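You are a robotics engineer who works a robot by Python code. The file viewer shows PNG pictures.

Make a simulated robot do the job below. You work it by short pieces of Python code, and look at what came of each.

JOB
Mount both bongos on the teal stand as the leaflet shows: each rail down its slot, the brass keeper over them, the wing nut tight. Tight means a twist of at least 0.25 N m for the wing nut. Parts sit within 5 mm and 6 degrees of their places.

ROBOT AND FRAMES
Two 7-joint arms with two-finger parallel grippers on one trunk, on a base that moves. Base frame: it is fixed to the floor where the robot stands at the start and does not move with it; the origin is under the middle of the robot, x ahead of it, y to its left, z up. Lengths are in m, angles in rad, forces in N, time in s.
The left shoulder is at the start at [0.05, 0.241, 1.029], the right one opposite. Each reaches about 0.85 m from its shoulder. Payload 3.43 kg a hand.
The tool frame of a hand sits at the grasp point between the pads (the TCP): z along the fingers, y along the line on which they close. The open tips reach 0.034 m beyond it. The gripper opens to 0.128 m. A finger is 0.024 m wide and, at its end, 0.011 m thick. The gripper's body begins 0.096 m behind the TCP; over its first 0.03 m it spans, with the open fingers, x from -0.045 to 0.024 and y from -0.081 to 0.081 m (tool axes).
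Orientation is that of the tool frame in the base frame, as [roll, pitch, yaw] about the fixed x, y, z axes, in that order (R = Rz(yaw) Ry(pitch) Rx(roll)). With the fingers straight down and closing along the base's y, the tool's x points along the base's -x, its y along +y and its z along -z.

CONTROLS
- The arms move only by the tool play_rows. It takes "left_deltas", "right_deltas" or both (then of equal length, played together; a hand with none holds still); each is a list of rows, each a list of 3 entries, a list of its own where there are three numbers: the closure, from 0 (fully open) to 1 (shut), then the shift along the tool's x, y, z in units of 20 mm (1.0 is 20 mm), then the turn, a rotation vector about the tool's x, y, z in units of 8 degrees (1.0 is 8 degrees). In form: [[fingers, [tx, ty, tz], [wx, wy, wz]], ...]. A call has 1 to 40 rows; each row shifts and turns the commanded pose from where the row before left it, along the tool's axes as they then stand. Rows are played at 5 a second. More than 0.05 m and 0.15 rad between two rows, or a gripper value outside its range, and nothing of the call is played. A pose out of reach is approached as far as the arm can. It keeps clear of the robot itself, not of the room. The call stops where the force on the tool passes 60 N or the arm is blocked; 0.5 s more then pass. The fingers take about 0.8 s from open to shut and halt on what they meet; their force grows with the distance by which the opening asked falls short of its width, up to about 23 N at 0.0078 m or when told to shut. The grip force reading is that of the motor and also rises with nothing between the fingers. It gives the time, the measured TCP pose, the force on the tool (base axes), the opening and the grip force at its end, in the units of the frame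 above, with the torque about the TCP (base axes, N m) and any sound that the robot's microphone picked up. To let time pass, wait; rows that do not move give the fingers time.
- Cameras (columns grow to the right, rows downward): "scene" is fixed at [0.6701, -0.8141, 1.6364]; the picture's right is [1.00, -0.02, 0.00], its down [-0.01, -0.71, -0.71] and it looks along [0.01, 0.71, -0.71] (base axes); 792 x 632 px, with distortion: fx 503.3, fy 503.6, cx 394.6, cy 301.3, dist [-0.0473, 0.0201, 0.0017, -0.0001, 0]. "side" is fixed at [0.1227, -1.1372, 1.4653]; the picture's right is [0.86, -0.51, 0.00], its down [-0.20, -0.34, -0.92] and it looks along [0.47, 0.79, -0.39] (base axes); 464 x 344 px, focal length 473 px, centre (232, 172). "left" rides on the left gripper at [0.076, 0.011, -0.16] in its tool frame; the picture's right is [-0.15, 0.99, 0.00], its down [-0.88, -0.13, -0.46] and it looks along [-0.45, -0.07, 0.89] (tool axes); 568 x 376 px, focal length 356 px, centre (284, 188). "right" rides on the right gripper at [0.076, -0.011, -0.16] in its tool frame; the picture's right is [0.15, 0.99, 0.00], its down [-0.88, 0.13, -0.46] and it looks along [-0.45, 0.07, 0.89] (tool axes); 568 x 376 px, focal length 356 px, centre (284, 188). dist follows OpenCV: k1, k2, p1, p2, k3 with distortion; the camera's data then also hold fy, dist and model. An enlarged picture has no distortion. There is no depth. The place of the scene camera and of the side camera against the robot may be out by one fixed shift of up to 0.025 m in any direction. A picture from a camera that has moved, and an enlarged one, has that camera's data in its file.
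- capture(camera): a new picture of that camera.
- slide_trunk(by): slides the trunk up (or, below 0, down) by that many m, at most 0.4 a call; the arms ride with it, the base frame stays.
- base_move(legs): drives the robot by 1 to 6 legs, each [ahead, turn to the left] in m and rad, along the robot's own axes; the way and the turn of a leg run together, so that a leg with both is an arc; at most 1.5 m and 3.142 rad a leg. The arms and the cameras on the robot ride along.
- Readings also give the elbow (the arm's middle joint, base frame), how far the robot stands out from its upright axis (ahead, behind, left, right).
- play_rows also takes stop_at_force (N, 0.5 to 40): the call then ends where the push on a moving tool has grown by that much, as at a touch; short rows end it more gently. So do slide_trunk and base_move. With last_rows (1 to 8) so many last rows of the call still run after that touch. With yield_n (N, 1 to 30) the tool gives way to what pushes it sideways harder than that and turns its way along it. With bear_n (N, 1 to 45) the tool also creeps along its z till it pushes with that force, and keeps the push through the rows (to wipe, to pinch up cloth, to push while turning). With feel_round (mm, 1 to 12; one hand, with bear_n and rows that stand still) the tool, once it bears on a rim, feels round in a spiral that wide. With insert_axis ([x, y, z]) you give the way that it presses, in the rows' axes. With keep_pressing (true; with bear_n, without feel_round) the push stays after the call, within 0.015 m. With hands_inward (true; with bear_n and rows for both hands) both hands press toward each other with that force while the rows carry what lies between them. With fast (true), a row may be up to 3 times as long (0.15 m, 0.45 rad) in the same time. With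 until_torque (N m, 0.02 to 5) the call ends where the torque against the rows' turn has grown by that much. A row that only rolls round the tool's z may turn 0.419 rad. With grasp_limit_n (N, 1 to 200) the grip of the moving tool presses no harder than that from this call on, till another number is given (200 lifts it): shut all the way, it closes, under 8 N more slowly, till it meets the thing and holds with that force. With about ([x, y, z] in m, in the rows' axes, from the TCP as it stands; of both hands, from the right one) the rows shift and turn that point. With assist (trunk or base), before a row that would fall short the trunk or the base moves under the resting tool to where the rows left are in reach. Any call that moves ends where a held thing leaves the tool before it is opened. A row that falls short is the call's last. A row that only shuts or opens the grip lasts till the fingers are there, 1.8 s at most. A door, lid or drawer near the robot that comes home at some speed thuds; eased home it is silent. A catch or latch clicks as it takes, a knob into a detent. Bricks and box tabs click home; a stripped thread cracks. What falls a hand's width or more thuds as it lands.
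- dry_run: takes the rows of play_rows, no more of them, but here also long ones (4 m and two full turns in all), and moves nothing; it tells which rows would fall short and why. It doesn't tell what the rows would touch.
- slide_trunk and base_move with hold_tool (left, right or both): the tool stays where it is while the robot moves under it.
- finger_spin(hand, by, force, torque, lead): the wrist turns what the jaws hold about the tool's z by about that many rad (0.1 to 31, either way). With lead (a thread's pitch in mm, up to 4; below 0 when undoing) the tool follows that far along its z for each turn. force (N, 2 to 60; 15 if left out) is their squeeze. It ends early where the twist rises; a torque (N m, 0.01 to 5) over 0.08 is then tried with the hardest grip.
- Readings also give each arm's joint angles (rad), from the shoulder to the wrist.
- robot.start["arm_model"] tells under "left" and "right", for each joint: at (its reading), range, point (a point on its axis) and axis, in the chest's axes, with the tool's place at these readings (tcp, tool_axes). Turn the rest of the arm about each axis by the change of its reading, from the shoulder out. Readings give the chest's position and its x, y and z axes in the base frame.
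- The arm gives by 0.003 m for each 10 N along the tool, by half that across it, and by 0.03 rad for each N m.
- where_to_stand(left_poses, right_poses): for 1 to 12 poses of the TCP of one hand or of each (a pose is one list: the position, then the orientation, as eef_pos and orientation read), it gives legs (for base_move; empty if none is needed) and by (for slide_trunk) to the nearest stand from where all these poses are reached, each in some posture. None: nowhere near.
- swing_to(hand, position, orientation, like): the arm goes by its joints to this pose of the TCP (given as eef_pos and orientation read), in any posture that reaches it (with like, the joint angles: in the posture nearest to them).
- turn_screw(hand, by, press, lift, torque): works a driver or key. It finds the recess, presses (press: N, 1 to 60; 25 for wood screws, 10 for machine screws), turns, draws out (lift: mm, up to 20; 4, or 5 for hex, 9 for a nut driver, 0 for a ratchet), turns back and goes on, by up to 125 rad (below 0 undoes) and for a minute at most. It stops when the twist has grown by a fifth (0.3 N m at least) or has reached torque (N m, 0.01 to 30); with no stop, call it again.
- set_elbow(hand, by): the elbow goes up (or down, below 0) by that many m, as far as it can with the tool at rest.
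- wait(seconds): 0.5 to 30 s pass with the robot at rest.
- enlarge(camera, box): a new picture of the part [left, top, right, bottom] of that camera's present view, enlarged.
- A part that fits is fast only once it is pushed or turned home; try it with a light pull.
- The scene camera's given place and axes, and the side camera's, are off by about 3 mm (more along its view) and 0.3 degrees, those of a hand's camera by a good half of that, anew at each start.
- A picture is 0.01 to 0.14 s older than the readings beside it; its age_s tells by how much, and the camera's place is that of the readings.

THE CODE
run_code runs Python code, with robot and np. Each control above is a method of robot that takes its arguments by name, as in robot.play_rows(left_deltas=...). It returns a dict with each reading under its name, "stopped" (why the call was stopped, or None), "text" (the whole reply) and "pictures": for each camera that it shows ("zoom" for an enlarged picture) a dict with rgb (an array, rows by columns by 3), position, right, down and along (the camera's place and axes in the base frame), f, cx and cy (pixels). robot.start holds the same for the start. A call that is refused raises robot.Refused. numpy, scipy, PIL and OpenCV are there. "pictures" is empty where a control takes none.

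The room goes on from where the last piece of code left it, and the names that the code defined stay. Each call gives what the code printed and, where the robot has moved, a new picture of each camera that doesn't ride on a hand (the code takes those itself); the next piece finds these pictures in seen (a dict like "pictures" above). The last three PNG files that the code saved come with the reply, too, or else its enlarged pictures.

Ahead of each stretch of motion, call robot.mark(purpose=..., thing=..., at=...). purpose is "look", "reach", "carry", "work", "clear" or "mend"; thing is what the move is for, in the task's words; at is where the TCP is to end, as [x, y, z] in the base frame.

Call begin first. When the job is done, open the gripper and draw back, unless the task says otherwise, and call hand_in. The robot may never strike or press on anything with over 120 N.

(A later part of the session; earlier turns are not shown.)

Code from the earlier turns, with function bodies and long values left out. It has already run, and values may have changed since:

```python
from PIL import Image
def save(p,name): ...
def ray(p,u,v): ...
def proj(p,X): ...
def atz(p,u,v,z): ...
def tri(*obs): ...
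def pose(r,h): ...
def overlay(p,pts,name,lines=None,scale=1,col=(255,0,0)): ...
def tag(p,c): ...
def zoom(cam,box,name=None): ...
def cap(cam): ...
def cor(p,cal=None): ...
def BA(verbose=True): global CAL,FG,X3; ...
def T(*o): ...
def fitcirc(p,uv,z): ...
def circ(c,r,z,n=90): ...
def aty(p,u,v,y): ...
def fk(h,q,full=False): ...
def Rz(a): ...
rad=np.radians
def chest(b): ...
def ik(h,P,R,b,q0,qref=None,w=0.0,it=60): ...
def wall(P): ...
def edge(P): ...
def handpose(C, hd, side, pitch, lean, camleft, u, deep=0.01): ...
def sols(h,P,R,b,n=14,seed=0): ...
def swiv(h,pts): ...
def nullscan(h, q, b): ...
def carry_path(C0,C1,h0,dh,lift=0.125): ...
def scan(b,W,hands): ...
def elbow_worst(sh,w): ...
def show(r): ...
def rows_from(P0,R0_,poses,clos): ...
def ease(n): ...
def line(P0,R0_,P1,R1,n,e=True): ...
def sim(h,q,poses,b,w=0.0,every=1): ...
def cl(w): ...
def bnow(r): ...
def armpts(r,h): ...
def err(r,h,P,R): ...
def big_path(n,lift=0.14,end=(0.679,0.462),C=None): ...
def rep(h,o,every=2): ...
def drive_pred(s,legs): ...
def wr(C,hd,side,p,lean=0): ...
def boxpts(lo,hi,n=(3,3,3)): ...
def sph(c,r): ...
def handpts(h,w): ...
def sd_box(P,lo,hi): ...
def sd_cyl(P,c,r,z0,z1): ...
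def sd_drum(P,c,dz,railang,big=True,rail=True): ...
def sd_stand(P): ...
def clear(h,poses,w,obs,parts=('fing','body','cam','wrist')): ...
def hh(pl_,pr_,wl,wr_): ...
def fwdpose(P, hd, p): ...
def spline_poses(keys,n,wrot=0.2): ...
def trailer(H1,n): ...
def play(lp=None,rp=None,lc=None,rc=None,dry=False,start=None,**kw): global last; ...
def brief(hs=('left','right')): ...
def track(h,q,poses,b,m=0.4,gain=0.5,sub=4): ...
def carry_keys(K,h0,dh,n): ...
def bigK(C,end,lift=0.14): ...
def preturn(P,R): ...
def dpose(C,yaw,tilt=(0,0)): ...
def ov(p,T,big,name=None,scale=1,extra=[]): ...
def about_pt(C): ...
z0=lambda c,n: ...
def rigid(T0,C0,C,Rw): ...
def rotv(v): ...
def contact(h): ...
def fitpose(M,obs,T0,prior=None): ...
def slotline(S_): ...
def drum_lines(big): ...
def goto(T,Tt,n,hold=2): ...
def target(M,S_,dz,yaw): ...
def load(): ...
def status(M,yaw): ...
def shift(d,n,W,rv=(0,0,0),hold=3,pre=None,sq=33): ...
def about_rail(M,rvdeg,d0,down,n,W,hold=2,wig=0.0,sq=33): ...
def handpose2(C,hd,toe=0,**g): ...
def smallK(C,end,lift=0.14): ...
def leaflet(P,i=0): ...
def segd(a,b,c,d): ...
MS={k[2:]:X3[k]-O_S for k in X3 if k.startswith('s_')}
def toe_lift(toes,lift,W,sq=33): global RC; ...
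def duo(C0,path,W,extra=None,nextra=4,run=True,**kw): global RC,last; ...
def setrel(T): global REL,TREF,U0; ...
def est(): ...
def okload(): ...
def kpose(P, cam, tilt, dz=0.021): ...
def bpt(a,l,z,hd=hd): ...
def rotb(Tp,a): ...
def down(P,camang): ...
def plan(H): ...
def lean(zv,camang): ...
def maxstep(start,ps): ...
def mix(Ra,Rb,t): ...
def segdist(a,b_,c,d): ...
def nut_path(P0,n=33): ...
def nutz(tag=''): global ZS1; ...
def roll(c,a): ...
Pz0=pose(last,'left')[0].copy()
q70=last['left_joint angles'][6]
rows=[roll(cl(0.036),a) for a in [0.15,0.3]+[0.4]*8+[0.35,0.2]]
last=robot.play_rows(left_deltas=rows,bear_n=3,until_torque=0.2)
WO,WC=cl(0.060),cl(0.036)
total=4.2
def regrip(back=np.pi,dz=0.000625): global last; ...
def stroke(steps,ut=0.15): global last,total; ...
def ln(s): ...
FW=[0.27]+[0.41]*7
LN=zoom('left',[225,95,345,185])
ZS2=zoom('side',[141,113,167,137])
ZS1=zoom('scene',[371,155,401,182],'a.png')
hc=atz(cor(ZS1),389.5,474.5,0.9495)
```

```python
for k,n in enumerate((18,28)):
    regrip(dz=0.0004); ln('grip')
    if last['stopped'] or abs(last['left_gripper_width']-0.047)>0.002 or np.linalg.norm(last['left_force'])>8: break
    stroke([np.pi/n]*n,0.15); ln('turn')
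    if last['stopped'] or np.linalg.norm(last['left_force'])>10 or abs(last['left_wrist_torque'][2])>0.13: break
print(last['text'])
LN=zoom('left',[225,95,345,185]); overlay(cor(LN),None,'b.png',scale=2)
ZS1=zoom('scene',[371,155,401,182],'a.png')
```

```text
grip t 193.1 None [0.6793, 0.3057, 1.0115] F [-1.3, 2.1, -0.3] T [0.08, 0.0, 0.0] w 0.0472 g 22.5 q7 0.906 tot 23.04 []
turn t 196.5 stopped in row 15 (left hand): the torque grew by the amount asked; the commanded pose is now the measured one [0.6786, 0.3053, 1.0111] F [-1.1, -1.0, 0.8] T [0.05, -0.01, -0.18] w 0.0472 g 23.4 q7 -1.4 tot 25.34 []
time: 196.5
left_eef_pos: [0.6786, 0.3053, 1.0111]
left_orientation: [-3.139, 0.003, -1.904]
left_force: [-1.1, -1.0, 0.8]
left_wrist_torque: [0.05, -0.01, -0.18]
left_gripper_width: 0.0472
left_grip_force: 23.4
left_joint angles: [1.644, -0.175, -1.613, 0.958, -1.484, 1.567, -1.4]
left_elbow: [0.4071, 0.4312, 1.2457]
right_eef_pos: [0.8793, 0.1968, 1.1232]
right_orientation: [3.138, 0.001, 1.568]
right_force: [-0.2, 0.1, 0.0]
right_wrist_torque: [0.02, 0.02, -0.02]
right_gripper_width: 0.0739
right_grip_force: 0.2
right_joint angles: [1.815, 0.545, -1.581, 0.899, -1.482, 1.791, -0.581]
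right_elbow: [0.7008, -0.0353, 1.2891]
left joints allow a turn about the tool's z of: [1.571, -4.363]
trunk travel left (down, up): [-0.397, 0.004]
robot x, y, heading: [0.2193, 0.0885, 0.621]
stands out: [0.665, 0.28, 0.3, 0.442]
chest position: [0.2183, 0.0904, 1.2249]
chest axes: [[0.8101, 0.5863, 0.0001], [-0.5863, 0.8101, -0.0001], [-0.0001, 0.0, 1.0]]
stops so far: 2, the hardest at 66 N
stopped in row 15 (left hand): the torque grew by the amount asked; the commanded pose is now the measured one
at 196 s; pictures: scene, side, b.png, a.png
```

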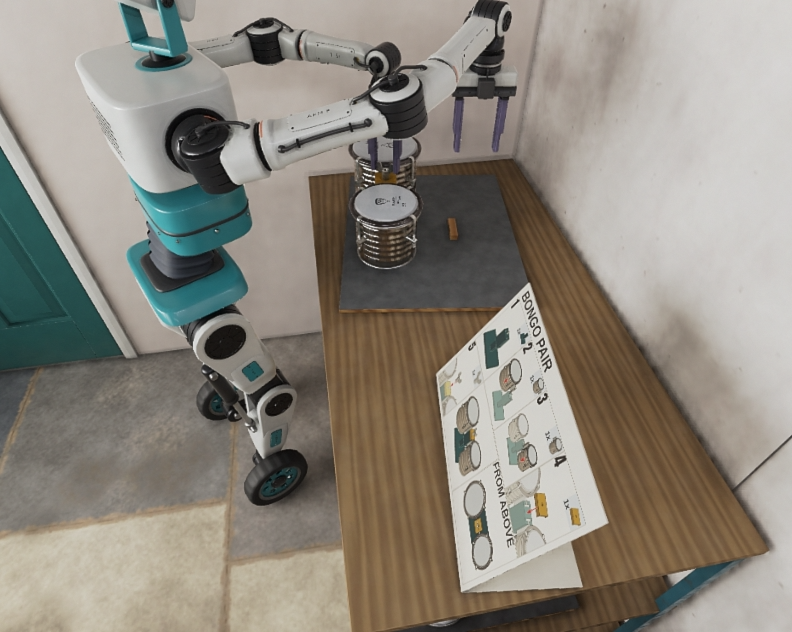

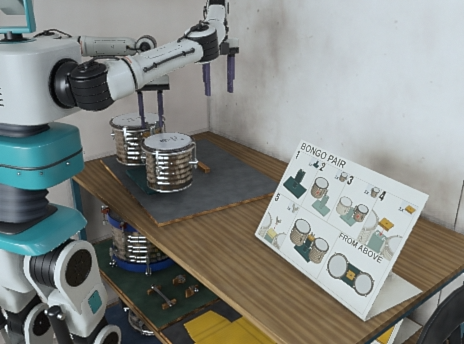

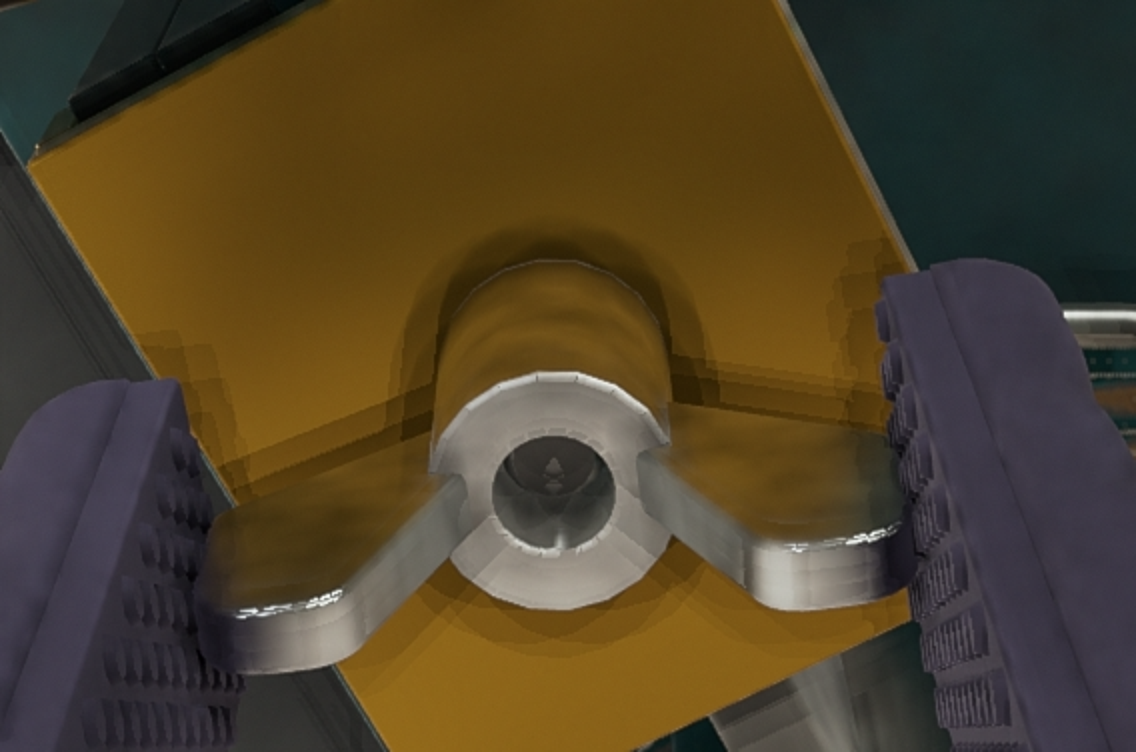

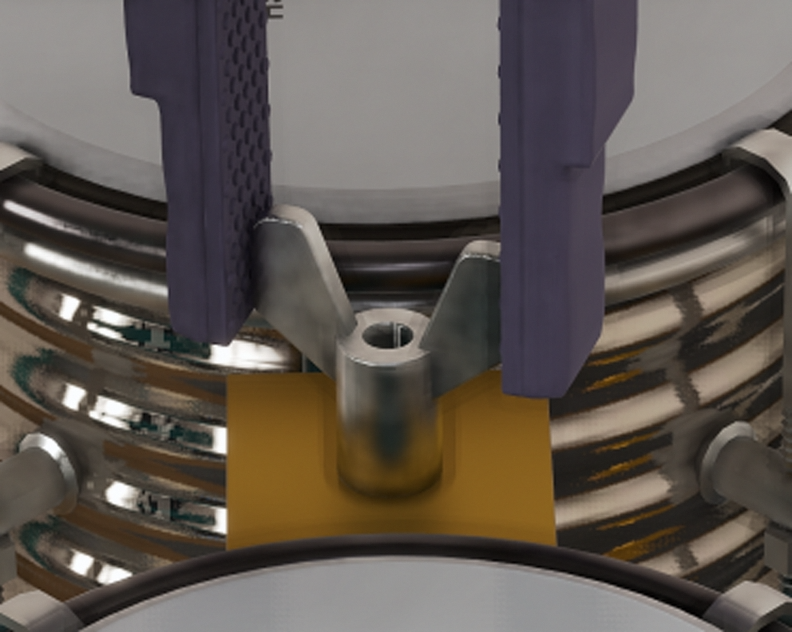

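```python
robot.mark(purpose='work',thing='wing nut',at=[0.6786,0.3053,1.011])
step=0.06
for k in range(10):
    q0=last['left_joint angles'][6]
    last=robot.play_rows(left_deltas=[roll(WC,step/2)]*2); total+=q0-last['left_joint angles'][6]; ln('tight')
    tz=last['left_wrist_torque'][2]
    if last['stopped'] or abs(tz)>0.40: break
    step=0.08 if abs(tz)<0.25 else 0.05
LN2=zoom('left',[225,95,345,185]); overlay(cor(LN2),None,'b.png',scale=2)
ZS2_=zoom('scene',[371,155,401,182],'a.png')
```

```text
tight t 197.1 None [0.6786, 0.3054, 1.0111] F [-0.3, 0.9, 0.2] T [-0.02, -0.07, 0.28] w 0.0472 g 22.9 q7 -1.44 tot 25.38 []
tight t 197.7 None [0.6786, 0.3055, 1.0111] F [-0.3, -1.1, -0.5] T [0.01, -0.01, 0.27] w 0.0472 g 23.0 q7 -1.491 tot 25.43 []
tight t 198.3 None [0.6786, 0.3056, 1.0111] F [-0.6, -0.6, 1.0] T [0.03, -0.02, 0.33] w 0.0472 g 22.7 q7 -1.541 tot 25.48 []
tight t 198.9 None [0.6786, 0.3057, 1.0111] F [-0.1, -1.3, 0.4] T [0.02, 0.02, 0.38] w 0.0472 g 23.5 q7 -1.588 tot 25.53 []
tight t 199.5 None [0.6794, 0.304, 1.0112] F [0.1, 0.5, 0.0] T [0.03, -0.02, 0.35] w 0.0472 g 22.4 q7 -1.644 tot 25.59 []
tight t 200.1 None [0.6795, 0.3043, 1.0112] F [-0.1, 0.1, -0.3] T [0.0, 0.06, 0.41] w 0.0472 g 22.6 q7 -1.691 tot 25.63 []
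at 200 s; pictures: scene, side, b.png, a.png
```

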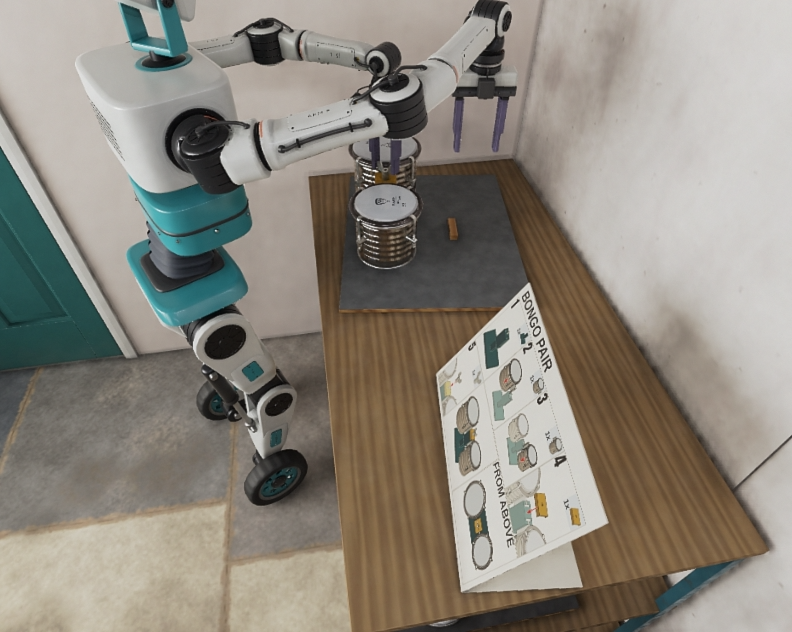

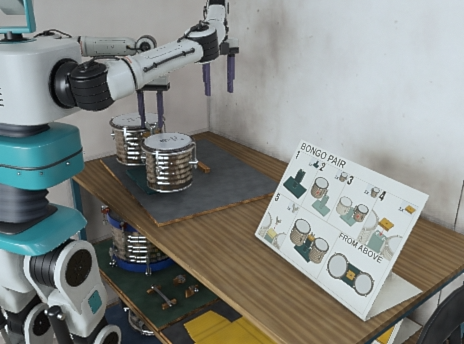

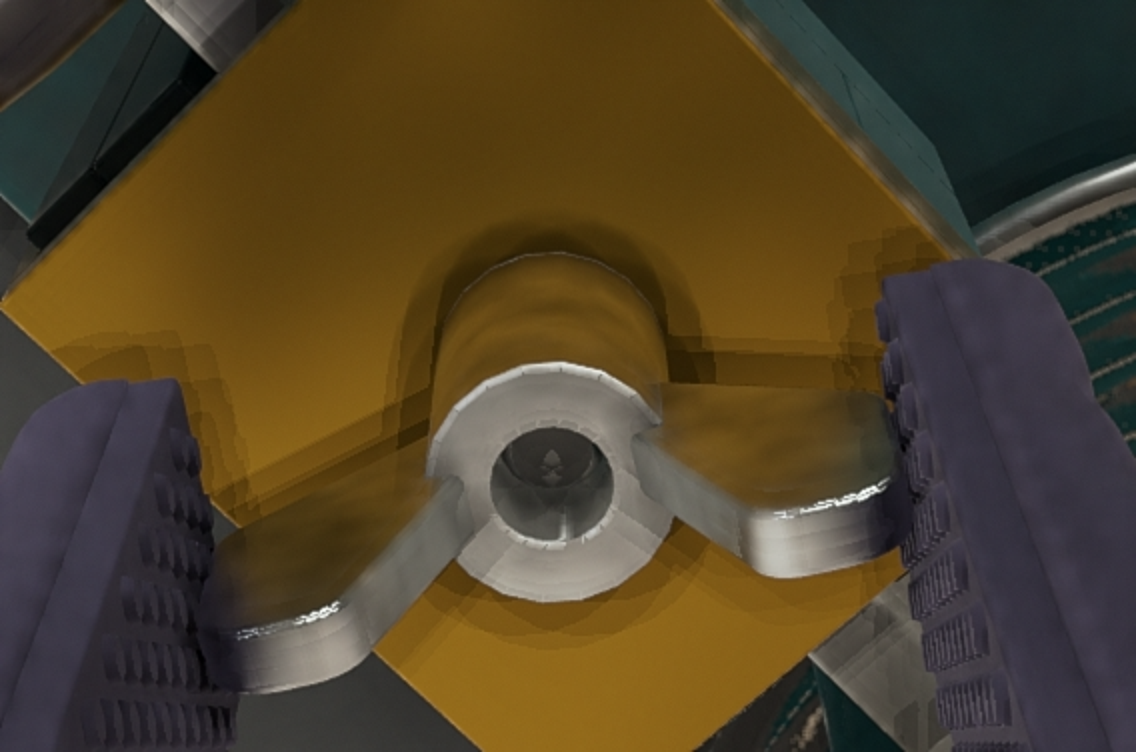

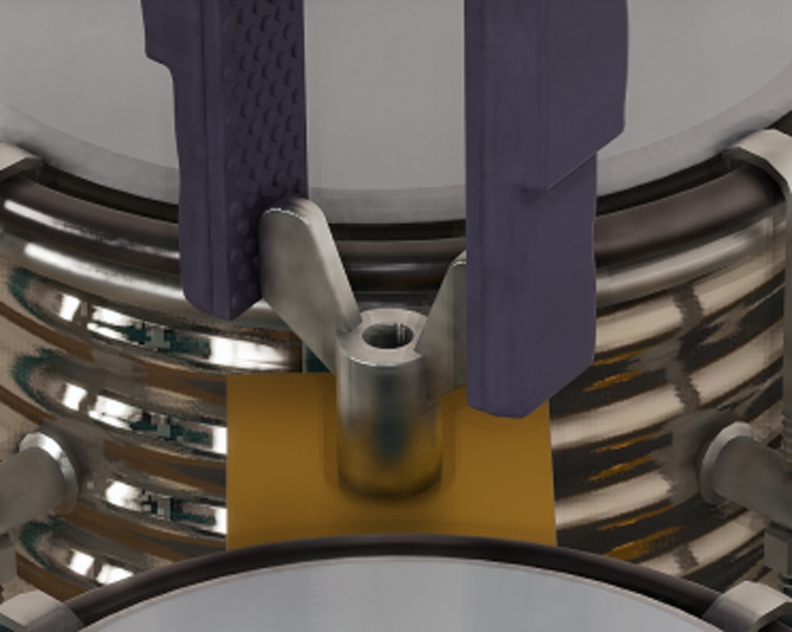

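```python
P,R=pose(last,'left'); Tg=(np.array([0.615,0.30,1.115]),R)
lp=spline_poses([(P,R),(P+[0,0,0.045],R),Tg],8)
ol=track('left',last['left_joint angles'],lp,bnow(last),gain=0.3); print([round(float(wall(o[2][3])[0]),3) for o in ol],np.round(ol[-1][0],2))
rows=[roll(cl(0.066),0)]+rows_from(P,R,lp,list(np.linspace(cl(0.068),cl(0.09),8))); txt=robot.dry_run(left_deltas=rows)['text']; print(txt)
assert 'every row' in txt and min(wall(o[2][3])[0] for o in ol)>0.11
robot.mark(purpose='clear',thing='wing nut',at=Tg[0].tolist())
last=robot.play_rows(left_deltas=rows); brief()
ZF1=zoom('scene',[320,135,480,285],'a.png'); ZF2=zoom('side',[95,95,230,205]); overlay(cor(ZF2),None,'b.png',scale=2)
cR_=cap('right'); cL_=cap('left'); Image.fromarray(np.hstack([cL_['rgb'],cR_['rgb']])).save('c.png')
```

```text
[0.201, 0.202, 0.205, 0.202, 0.19, 0.175, 0.162, 0.154] [ 1.88 -0.01 -1.57  1.28 -1.27  1.66 -1.52]
every row is in reach
t 202.8 stopped None chest [0.2183, 0.0906, 1.225]
left [0.6121, 0.3013, 1.1159] F [0.4, -0.2, -0.2] T [-0.02, 0.01, 0.01] w 0.0896 g 0.1 q [1.813, 0.005, -1.477, 1.302, -1.367, 1.723, -1.504] sw 4 wallE 0.148
right [0.8793, 0.197, 1.1231] F [0.2, 0.0, 0.1] T [0.01, 0.0, -0.04] w 0.0739 g 0.0 q [1.815, 0.545, -1.581, 0.899, -1.482, 1.791, -0.581] sw -1 wallE 0.703
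  > stops so far: 2, the hardest at 66 N
at 203 s; pictures: scene, side, a.png, b.png, c.png
```

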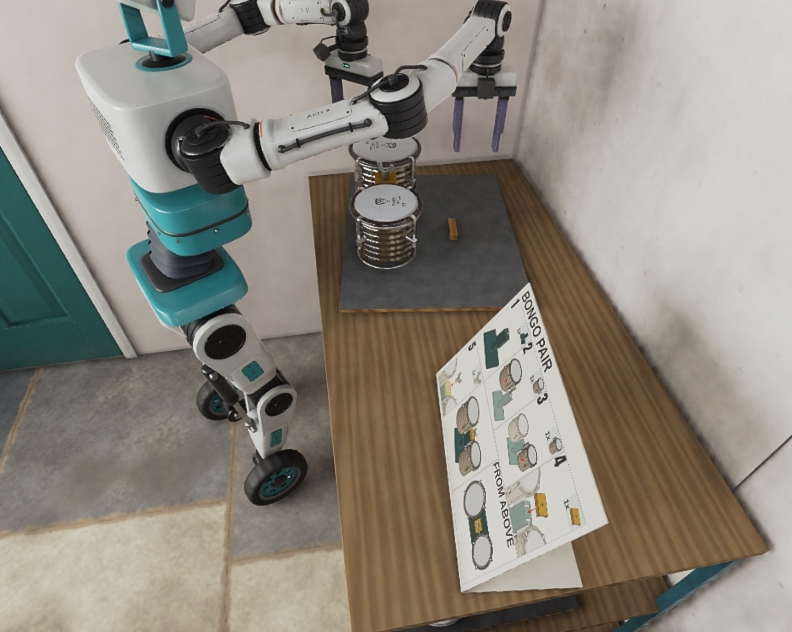

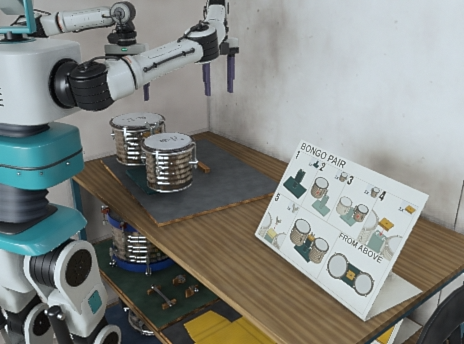

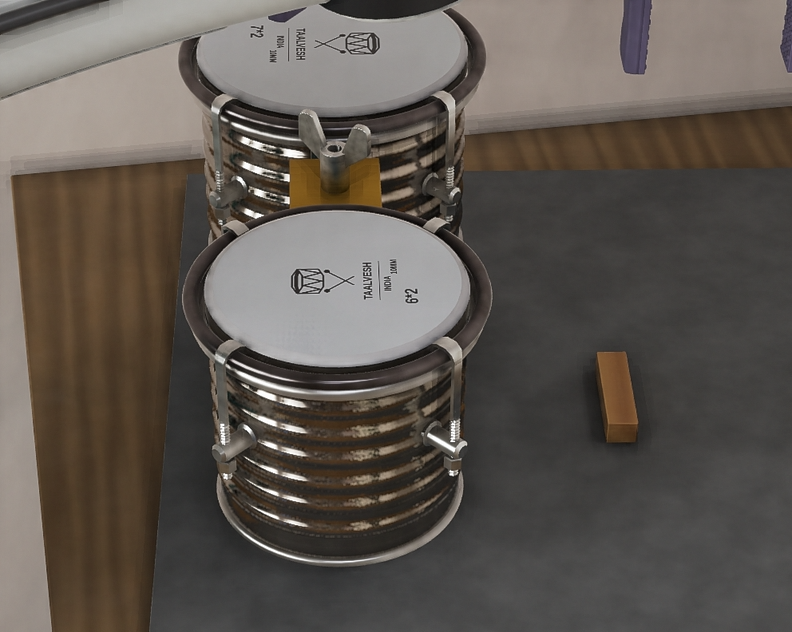

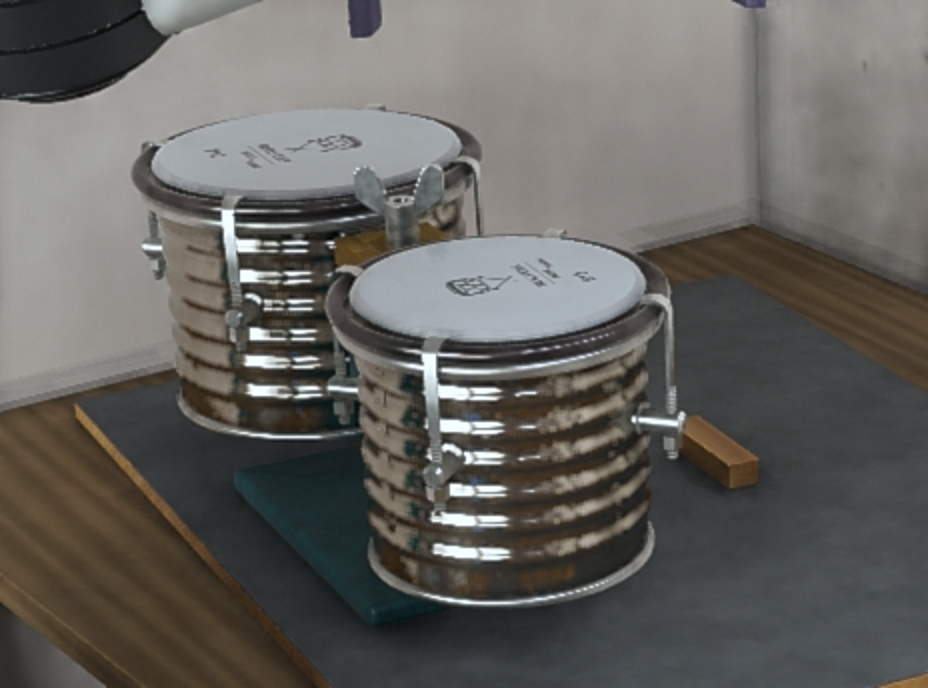

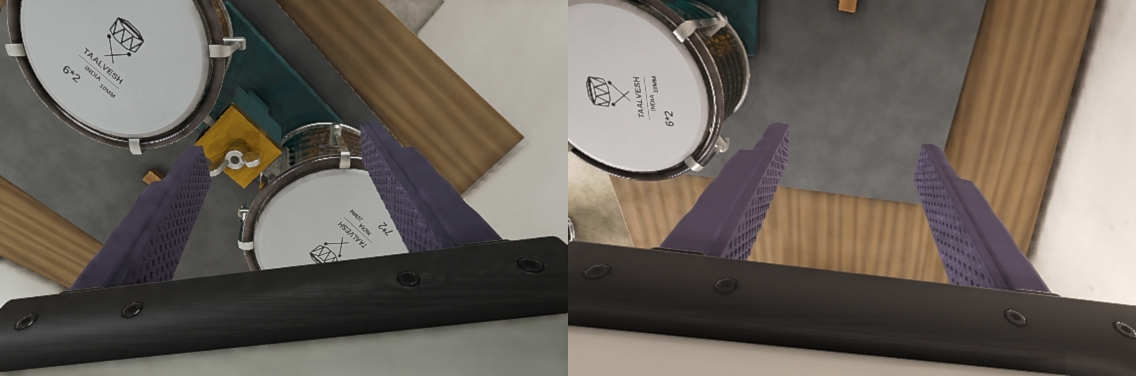

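```python
LF=zoom('left',[175,80,325,200]); overlay(cor(LF),None,'a.png',scale=2)
ZF3=zoom('scene',[371,155,401,182],'b.png')
Tn=(np.array([0.6788,0.1755,0.9595]),Rz(-np.pi/2)); Tb=(np.array([0.6788,0.4505,0.9605]),Rz(np.pi/2))
im=overlay(cor(ZF2),None,None,lines=[Tn[0]+l@Tn[1].T for l in drum_lines(False)[:3]]+[Tb[0]+l@Tb[1].T for l in drum_lines(True)[:3]],scale=2); im.save('c.png')
obs=[('dot-',ZF1,324,274,1.5),('dot+',ZF1,324,289,1.5)]
print([ (k,np.round(proj(cor(ZF1),Tn[0]+Tn[1]@MS[k])[0])) for k in('l+-','l++','line-','line+')])
```

```text
[('l+-', array([216., 452.])), ('l++', array([461., 449.])), ('line-', array([377., 260.])), ('line+', array([378., 298.]))]
at 203 s; pictures: a.png, b.png, c.png
```

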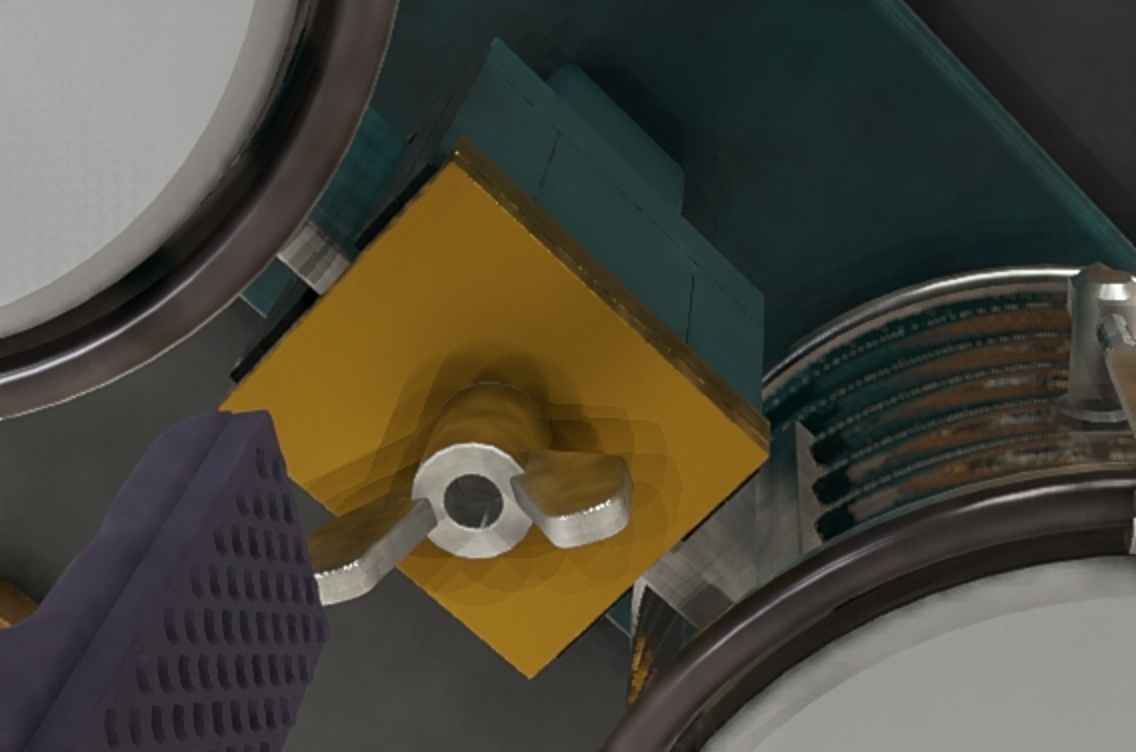

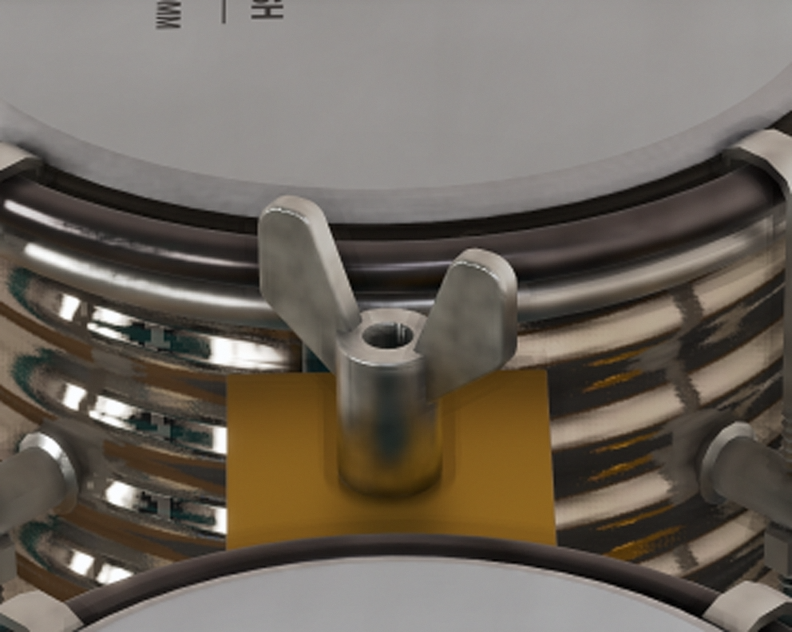

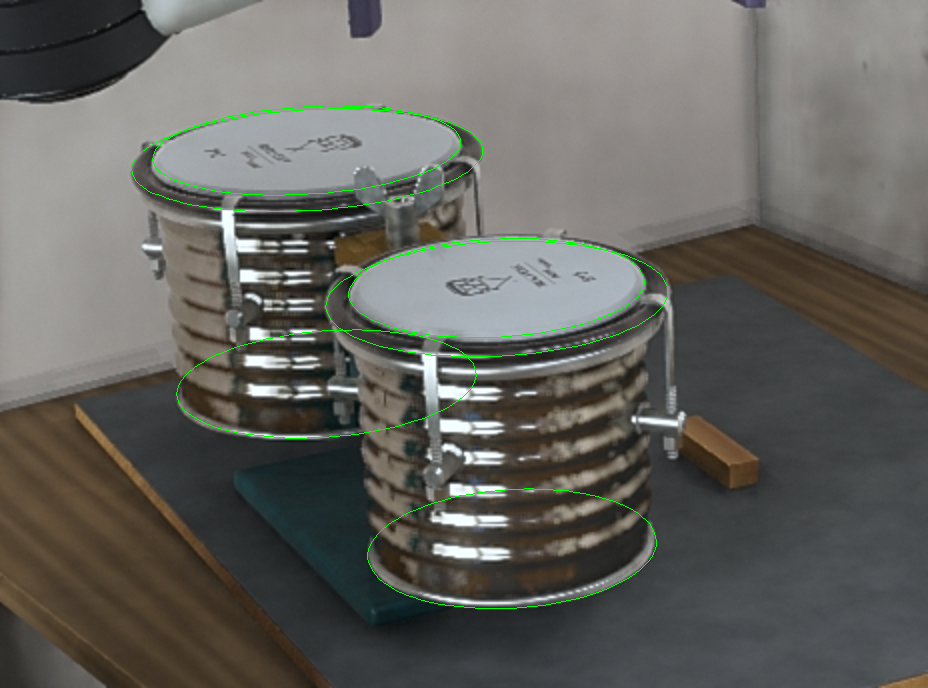

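Request:
hand_in()

```text
Handed in.
```

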